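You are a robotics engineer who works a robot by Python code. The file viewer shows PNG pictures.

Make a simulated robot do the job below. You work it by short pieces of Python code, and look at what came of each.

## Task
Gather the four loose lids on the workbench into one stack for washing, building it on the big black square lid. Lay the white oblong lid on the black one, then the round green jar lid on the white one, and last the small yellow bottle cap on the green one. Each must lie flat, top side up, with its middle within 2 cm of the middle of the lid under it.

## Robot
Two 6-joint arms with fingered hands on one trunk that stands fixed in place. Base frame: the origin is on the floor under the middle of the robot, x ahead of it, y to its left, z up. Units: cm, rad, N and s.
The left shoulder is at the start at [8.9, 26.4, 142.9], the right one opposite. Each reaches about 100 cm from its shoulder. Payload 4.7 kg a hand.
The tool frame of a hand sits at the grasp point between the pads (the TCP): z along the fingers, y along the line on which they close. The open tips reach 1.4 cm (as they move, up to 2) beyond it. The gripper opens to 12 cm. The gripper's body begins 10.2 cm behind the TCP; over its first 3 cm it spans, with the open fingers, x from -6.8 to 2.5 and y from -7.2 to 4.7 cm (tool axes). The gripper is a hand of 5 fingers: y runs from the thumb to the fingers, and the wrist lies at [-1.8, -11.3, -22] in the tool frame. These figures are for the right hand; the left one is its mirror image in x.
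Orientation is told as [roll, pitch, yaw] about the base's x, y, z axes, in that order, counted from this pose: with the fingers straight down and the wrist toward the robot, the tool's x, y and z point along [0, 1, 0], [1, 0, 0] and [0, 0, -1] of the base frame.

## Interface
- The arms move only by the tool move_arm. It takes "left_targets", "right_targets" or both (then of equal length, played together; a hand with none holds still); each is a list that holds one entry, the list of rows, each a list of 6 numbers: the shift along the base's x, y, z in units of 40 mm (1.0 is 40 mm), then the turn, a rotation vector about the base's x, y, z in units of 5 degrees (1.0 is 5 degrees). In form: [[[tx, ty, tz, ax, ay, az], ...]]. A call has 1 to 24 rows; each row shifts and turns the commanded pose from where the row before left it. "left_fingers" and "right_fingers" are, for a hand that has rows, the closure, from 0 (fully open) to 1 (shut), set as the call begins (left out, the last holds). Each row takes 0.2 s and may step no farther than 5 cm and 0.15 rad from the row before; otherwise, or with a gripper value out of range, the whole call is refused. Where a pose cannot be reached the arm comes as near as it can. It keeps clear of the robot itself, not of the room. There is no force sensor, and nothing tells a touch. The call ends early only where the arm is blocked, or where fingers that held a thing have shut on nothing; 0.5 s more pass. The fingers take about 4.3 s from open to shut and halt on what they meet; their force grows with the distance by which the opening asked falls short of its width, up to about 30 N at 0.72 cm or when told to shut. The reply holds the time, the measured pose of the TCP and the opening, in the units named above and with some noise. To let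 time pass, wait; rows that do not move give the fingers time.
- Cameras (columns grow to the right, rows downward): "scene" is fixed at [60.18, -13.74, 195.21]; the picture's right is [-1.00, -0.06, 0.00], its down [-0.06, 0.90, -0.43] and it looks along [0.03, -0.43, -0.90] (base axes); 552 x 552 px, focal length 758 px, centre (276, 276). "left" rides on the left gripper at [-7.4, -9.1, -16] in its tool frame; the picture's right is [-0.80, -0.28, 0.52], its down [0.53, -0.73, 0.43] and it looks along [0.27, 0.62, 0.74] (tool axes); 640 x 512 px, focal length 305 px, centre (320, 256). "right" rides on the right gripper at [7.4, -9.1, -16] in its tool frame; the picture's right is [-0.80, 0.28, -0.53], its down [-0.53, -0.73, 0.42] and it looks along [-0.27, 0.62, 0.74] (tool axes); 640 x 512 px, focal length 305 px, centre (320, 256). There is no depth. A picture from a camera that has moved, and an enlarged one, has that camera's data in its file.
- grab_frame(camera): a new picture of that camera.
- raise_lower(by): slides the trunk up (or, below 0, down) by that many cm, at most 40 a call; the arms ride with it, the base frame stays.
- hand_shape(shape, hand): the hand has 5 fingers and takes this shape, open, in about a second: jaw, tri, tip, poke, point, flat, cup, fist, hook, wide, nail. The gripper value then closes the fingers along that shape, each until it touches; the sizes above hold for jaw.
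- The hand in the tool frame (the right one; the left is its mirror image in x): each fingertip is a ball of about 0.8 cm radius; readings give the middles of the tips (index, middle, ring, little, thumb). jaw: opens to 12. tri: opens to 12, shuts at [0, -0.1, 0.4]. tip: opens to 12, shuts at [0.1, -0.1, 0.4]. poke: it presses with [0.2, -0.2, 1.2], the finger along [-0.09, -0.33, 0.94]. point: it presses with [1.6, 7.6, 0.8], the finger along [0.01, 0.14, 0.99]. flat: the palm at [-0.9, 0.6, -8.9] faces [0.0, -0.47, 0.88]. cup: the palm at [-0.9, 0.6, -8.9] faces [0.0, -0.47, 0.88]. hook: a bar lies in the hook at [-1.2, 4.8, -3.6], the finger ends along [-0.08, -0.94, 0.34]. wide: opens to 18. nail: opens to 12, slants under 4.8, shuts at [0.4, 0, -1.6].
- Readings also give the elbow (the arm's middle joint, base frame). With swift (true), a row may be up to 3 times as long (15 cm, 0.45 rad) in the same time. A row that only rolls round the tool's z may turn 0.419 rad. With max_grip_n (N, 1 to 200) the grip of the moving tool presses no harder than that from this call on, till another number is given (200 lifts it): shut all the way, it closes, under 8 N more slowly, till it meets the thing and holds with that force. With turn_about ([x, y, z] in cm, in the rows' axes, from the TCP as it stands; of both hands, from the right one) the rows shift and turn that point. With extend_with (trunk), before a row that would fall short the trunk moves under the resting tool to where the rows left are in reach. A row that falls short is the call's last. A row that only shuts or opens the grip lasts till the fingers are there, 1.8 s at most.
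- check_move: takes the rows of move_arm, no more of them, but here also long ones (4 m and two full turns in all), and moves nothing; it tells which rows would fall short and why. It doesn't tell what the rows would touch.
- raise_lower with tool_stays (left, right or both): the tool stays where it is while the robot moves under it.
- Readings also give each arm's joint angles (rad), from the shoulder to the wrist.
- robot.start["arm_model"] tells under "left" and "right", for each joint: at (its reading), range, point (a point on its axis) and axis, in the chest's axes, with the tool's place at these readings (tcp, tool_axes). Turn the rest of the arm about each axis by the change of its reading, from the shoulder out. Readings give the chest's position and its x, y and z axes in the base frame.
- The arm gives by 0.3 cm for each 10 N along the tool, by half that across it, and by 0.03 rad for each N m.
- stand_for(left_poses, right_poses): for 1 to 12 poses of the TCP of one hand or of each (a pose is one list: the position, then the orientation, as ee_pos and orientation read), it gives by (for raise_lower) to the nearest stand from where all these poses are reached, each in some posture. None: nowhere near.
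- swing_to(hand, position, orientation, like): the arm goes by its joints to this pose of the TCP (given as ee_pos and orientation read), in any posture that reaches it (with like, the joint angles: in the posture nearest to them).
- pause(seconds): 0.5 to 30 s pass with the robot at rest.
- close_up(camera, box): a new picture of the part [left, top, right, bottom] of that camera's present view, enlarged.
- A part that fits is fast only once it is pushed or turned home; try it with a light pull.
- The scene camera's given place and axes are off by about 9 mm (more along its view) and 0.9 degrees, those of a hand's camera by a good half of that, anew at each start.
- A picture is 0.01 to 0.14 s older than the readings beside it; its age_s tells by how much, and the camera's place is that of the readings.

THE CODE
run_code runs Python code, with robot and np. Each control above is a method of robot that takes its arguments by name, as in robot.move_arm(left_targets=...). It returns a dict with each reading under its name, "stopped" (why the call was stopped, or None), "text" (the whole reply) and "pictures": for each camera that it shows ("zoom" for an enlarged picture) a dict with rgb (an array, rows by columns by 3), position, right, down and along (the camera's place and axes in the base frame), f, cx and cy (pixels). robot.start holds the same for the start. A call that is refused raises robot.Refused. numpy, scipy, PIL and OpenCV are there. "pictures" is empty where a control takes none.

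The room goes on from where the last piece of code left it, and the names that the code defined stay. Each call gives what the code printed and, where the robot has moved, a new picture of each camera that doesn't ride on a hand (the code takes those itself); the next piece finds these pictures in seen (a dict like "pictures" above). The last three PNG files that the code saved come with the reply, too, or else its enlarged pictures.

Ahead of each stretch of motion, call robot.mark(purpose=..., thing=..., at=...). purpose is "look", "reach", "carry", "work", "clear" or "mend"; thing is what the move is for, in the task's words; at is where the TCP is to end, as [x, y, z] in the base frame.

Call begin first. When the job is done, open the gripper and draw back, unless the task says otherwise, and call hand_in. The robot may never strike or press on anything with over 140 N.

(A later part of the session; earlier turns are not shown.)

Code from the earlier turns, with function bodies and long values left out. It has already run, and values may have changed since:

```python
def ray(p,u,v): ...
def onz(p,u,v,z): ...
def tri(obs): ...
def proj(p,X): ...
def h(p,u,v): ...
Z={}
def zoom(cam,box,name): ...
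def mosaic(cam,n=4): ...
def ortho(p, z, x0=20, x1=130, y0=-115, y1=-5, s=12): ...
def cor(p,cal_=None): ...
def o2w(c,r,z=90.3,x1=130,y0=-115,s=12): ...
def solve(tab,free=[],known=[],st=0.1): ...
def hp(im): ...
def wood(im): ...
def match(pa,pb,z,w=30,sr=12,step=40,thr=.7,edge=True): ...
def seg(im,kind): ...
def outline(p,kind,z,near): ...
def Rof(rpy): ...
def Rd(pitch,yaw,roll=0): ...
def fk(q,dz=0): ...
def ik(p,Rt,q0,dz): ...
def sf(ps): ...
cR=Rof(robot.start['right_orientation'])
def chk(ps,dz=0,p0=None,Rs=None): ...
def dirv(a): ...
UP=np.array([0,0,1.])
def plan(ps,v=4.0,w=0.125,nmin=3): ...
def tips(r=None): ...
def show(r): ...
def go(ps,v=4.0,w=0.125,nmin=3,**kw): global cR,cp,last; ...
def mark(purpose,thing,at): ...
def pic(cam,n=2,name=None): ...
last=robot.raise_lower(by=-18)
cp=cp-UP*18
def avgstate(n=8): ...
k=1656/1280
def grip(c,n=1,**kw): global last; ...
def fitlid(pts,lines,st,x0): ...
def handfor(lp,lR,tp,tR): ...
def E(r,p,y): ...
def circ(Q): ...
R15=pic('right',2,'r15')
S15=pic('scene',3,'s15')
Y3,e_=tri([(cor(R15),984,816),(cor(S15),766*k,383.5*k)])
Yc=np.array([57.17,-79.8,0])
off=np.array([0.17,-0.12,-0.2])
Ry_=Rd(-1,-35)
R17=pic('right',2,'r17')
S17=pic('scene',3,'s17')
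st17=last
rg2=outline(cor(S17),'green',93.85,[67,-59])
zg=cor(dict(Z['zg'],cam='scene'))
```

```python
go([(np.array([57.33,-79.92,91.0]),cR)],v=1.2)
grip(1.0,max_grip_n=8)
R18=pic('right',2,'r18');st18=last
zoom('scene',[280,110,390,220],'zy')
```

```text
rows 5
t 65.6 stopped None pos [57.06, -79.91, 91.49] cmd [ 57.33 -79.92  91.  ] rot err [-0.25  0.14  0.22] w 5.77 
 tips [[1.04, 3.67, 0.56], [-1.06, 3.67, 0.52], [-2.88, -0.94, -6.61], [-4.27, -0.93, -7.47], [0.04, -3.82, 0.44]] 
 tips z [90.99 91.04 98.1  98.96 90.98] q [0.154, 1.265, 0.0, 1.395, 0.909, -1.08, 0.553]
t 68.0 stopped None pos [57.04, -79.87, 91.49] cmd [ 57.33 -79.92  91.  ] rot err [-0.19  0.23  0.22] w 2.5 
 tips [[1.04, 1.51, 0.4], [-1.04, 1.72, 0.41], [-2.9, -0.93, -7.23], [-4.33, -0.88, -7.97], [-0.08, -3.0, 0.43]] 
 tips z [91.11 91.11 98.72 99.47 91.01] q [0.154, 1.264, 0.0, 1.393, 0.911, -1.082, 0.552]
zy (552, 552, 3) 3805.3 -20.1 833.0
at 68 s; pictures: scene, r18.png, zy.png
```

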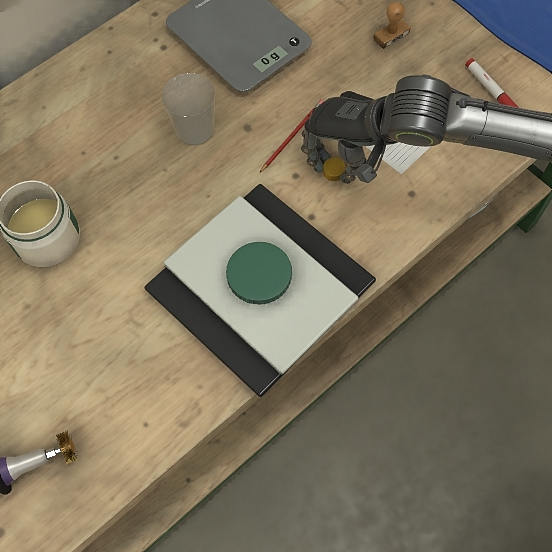

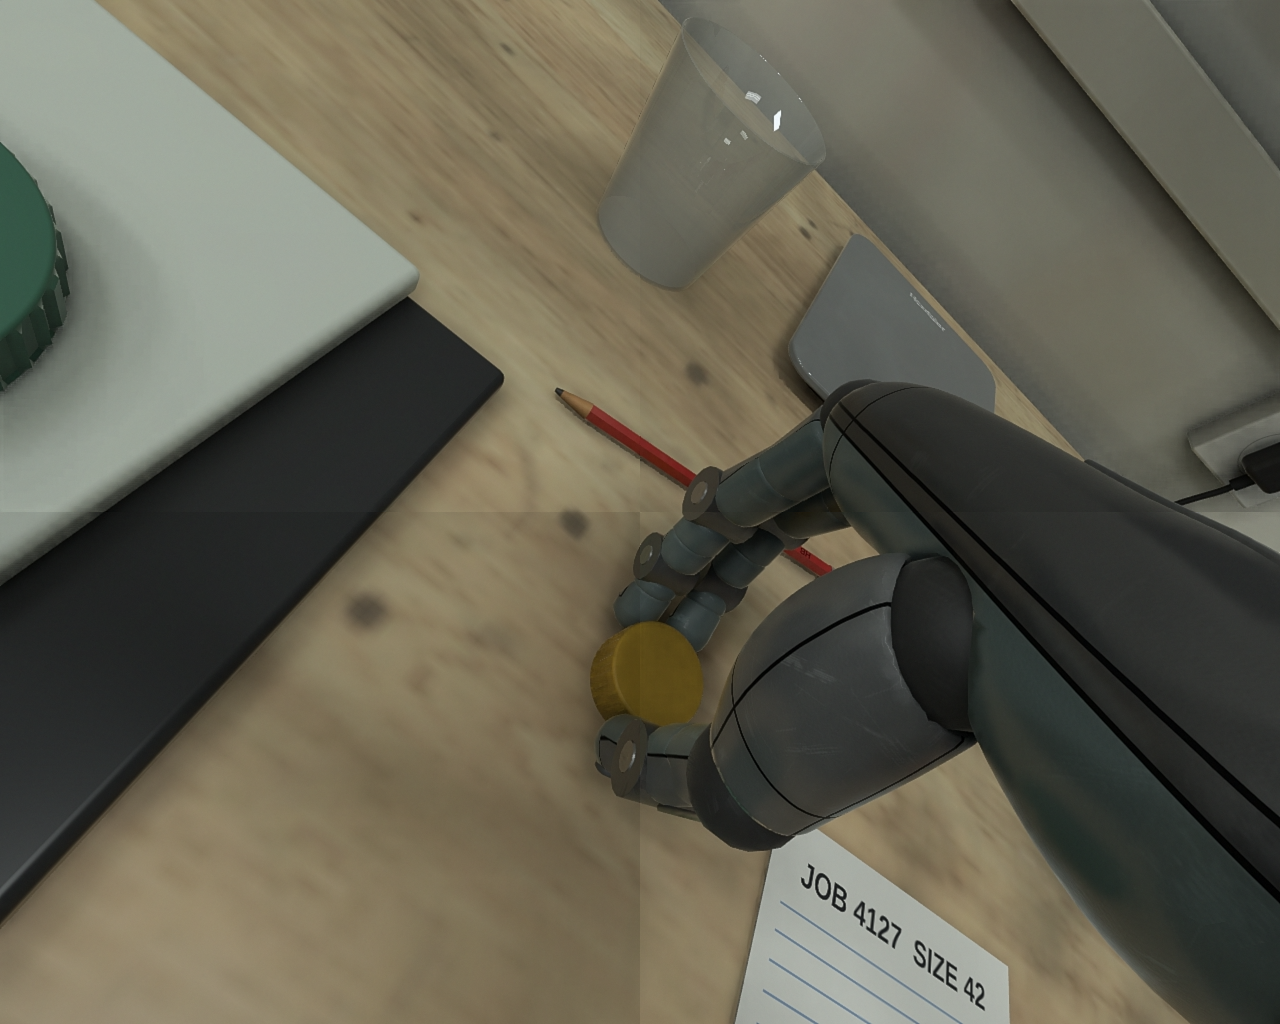

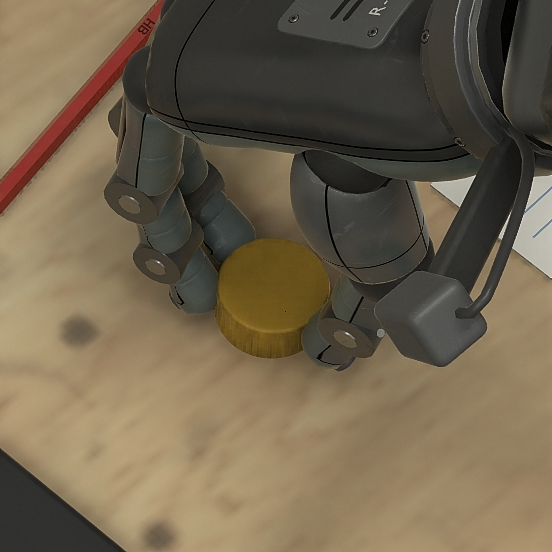

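```python
Yn=onz(cor(dict(Z['zy'],cam='scene')),274,286,91.4);print(Yn)
Gf=np.array([*rg2[0],0])
p0=cp.copy();pl=p0+(Gf-Yn)*[1,1,0];pl[2]=95.1
mark('carry','small yellow bottle cap',pl)
go([(p0+UP*3.5+(pl-p0)*0.03,cR),((p0+pl)/2*[1,1,0]+UP*97.3,cR),(pl+UP*1.3,cR)],v=2.8)
R19=pic('right',2,'r19');st19=last
zoom('scene',[200,200,320,320],'zy2')
```

```text
[ 56.46 -79.46  91.4 ]
rows 12
t 70.9 stopped None pos [67.73, -59.89, 96.68] cmd [ 67.95 -59.96  96.4 ] rot err [-0.33  0.12 -0.07] w 2.48 
 tips [[1.04, 1.51, 0.4], [-0.99, 1.73, 0.3], [-3.01, -0.47, -7.79], [-4.43, -0.59, -8.48], [0.06, -2.98, 0.38]] 
 tips z [ 96.3   96.42 104.48 105.17  96.24] q [0.508, 0.918, 0.0, 1.66, 0.506, -1.621, 0.709]
zy2 (552, 552, 3) 3488.2 349.6 349.6
at 71 s; pictures: scene, r19.png, zy2.png
```

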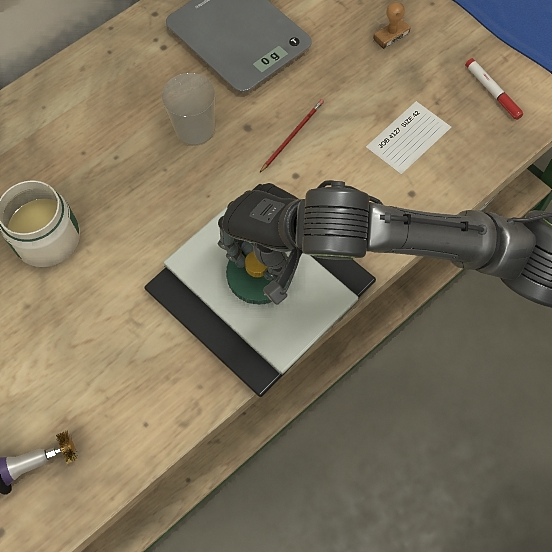

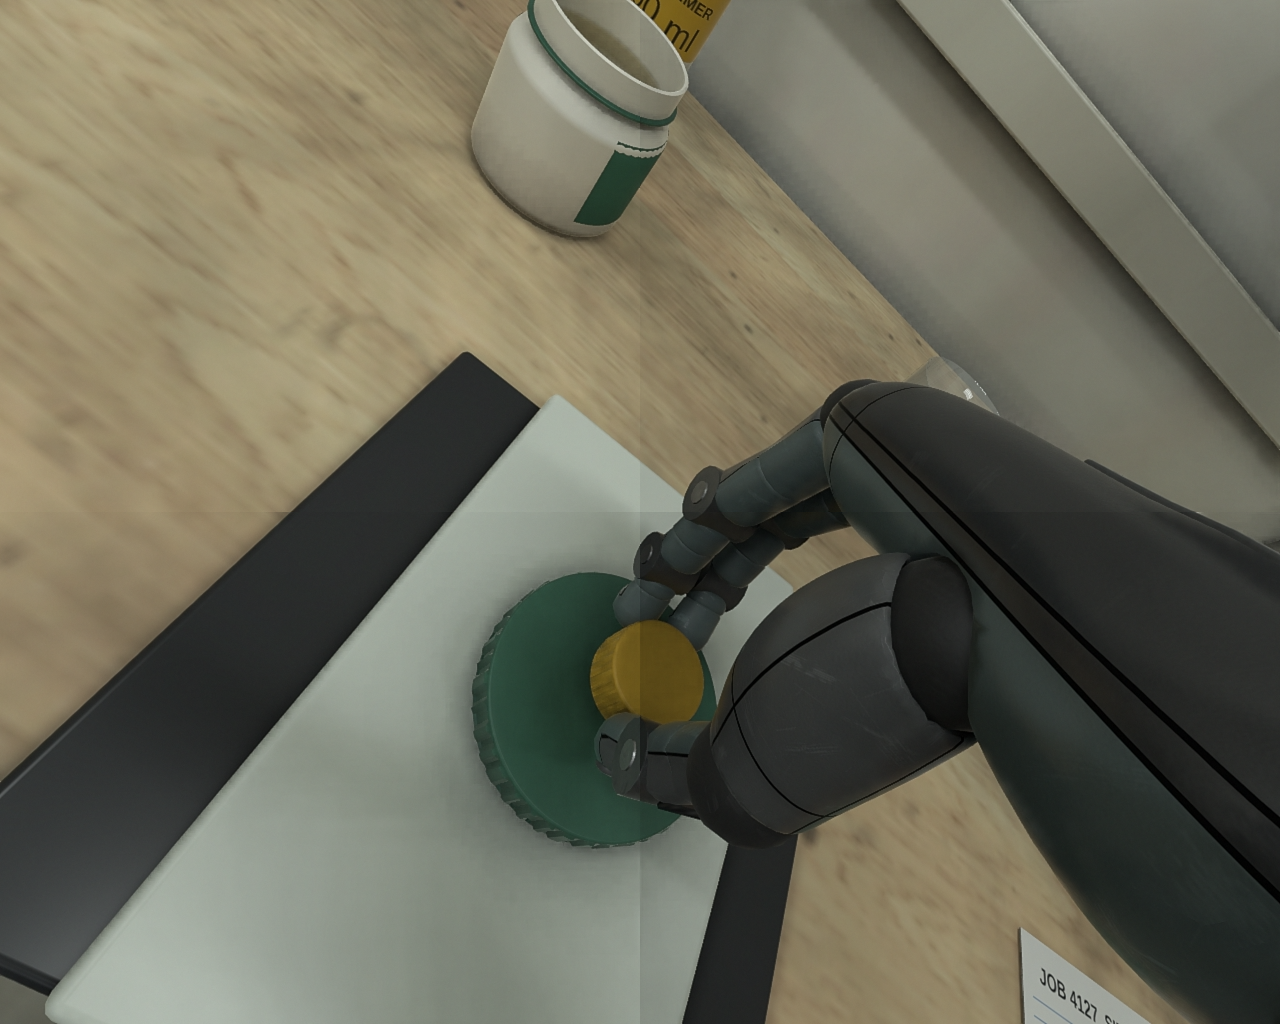

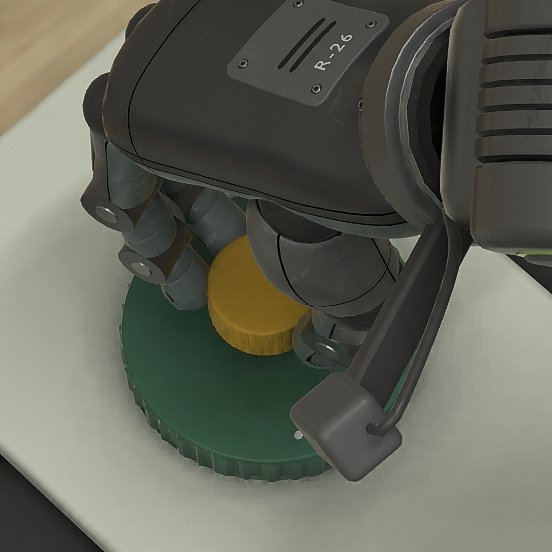

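```python
print(onz(cor(dict(Z['zy2'],cam='scene')),266,283,96.6))
go([(pl+[-0.05,0.05,0.03],cR)],v=0.7)
end=np.array([55.,-57,103])
mark('clear','small yellow bottle cap',end)
grip(0.48)
assert last['right_grip_width']>5
go([(cp+UP*4,cR),(end,Rd(-10,-35))],v=3,right_fingers=0.0)
R20=pic('right',2,'r20');S20=pic('scene',3,'s20')
c=cor(S20)
a=outline(c,'white',91.7,[67,-59]);b=outline(c,'green',93.85,[67,-59]);y=outline(c,'yellow',95.45,[67,-59])
print(np.mean([onz(c,u*k,v*k,90.65) for u,v in [(335,666),(603,426),(872,649),(604,920)]],0))
zoom('scene',[135,165,385,415],'zend')
```

```text
[ 67.17 -59.9   96.6 ]
rows 4
t 72.0 stopped None pos [67.77, -59.83, 95.34] cmd [ 67.9  -59.91  95.13] rot err [-0.14  0.2   0.1 ] w 2.31 
 tips [[1.1, 1.55, 0.54], [-1.03, 1.81, 0.51], [-3.01, -0.47, -7.79], [-4.43, -0.59, -8.48], [0.06, -2.98, 0.38]] 
 tips z [ 94.82  94.86 103.13 103.83  94.91] q [0.492, 0.904, 0.0, 1.656, 0.494, -1.602, 0.707]
t 74.0 stopped None pos [67.79, -59.83, 95.33] cmd [ 67.9  -59.91  95.13] rot err [-0.14 -0.01 -0.01] w 6.23 
 tips [[1.06, 3.9, 0.49], [-1.06, 3.89, 0.47], [-2.81, -0.81, -6.51], [-4.3, -1.02, -7.43], [0.0, -4.14, 0.36]] 
 tips z [ 94.91  94.94 101.83 102.75  94.89] q [0.492, 0.904, 0.0, 1.656, 0.494, -1.602, 0.707]
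rows 9
t 76.3 stopped None pos [54.79, -56.79, 103.22] cmd [ 55. -57. 103.] rot err [-0.15  0.08  0.08] w 11.82 
 tips [[1.08, 6.78, 0.37], [-0.96, 6.86, 0.43], [-2.81, -0.81, -6.51], [-4.3, -1.02, -7.43], [-0.04, -6.88, 0.19]] 
 tips z [104.03 103.99 109.5  110.37 101.84] q [0.213, 1.286, 0.0, 2.213, 0.674, -1.623, 1.166]
white [ 67.04 -59.22] [16.1  24.83] 48.6 [[52.41131591796875, -57.03939437866211], [71.02642822265625, -73.46449279785156], [81.67817687988281, -61.392513275146484], [63.06306457519531, -44.96741485595703]]
green [ 67.08 -59.54] [9.33 9.58] 0.0 
yellow [ 67.17 -59.62] [3.42 3.33] 90.0 
[ 66.99 -59.14  90.65]
zend (552, 552, 3) 1674.3 311.3 245.1
at 76 s; pictures: scene, r20.png, s20.png, zend.png
```

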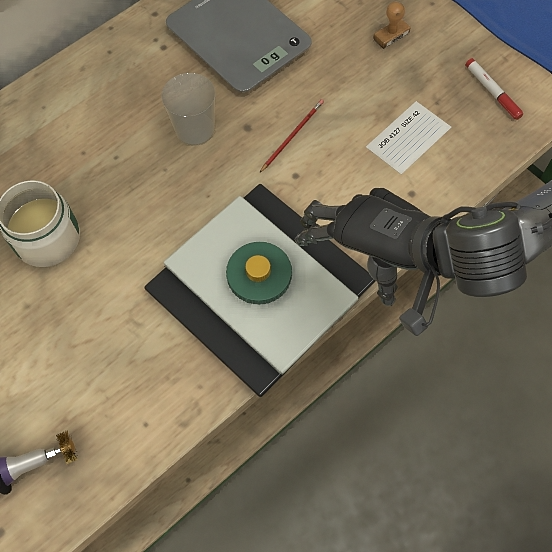

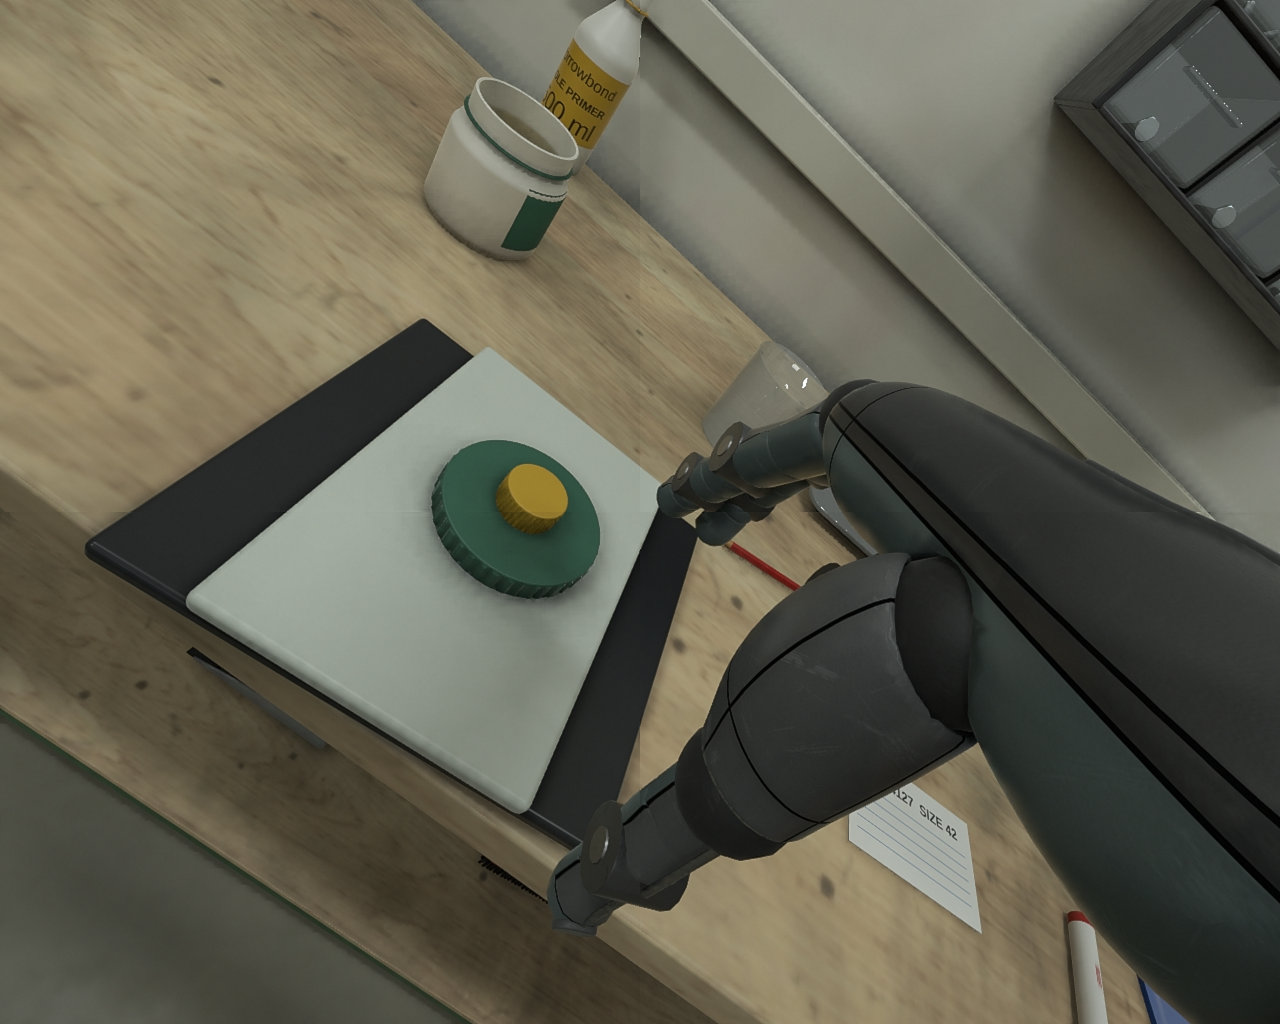

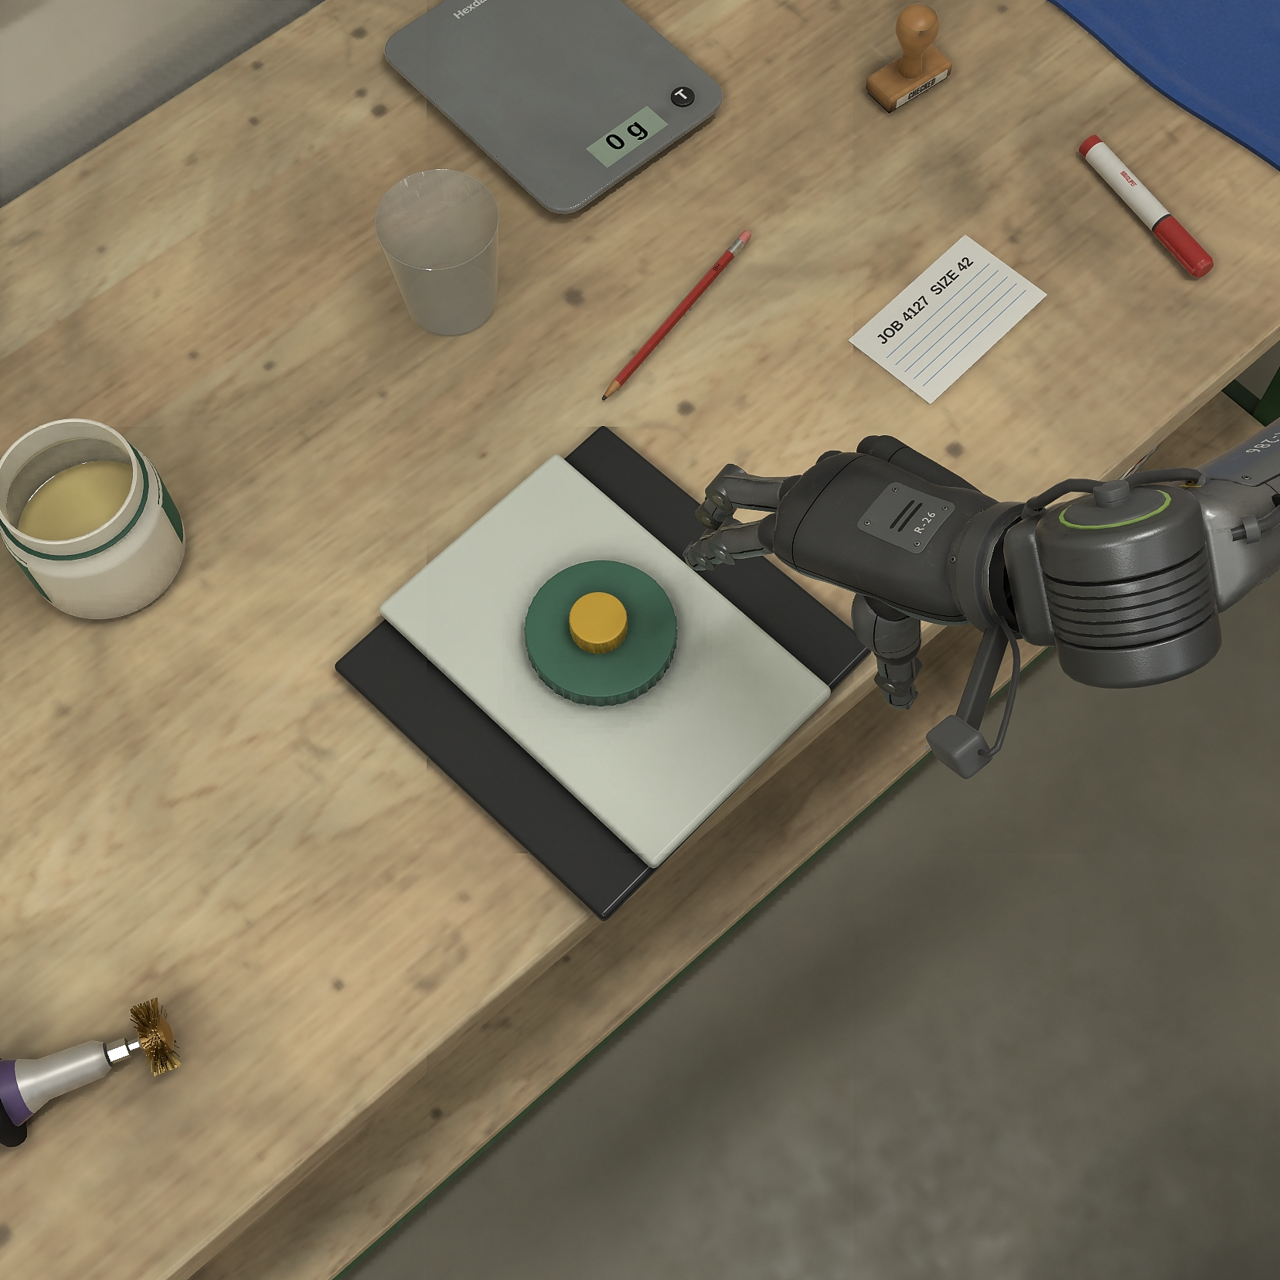

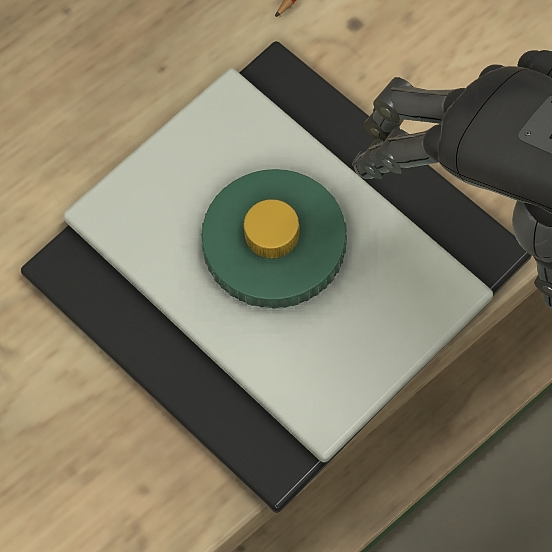

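Request:
hand_in()

```text
Handed in.
```

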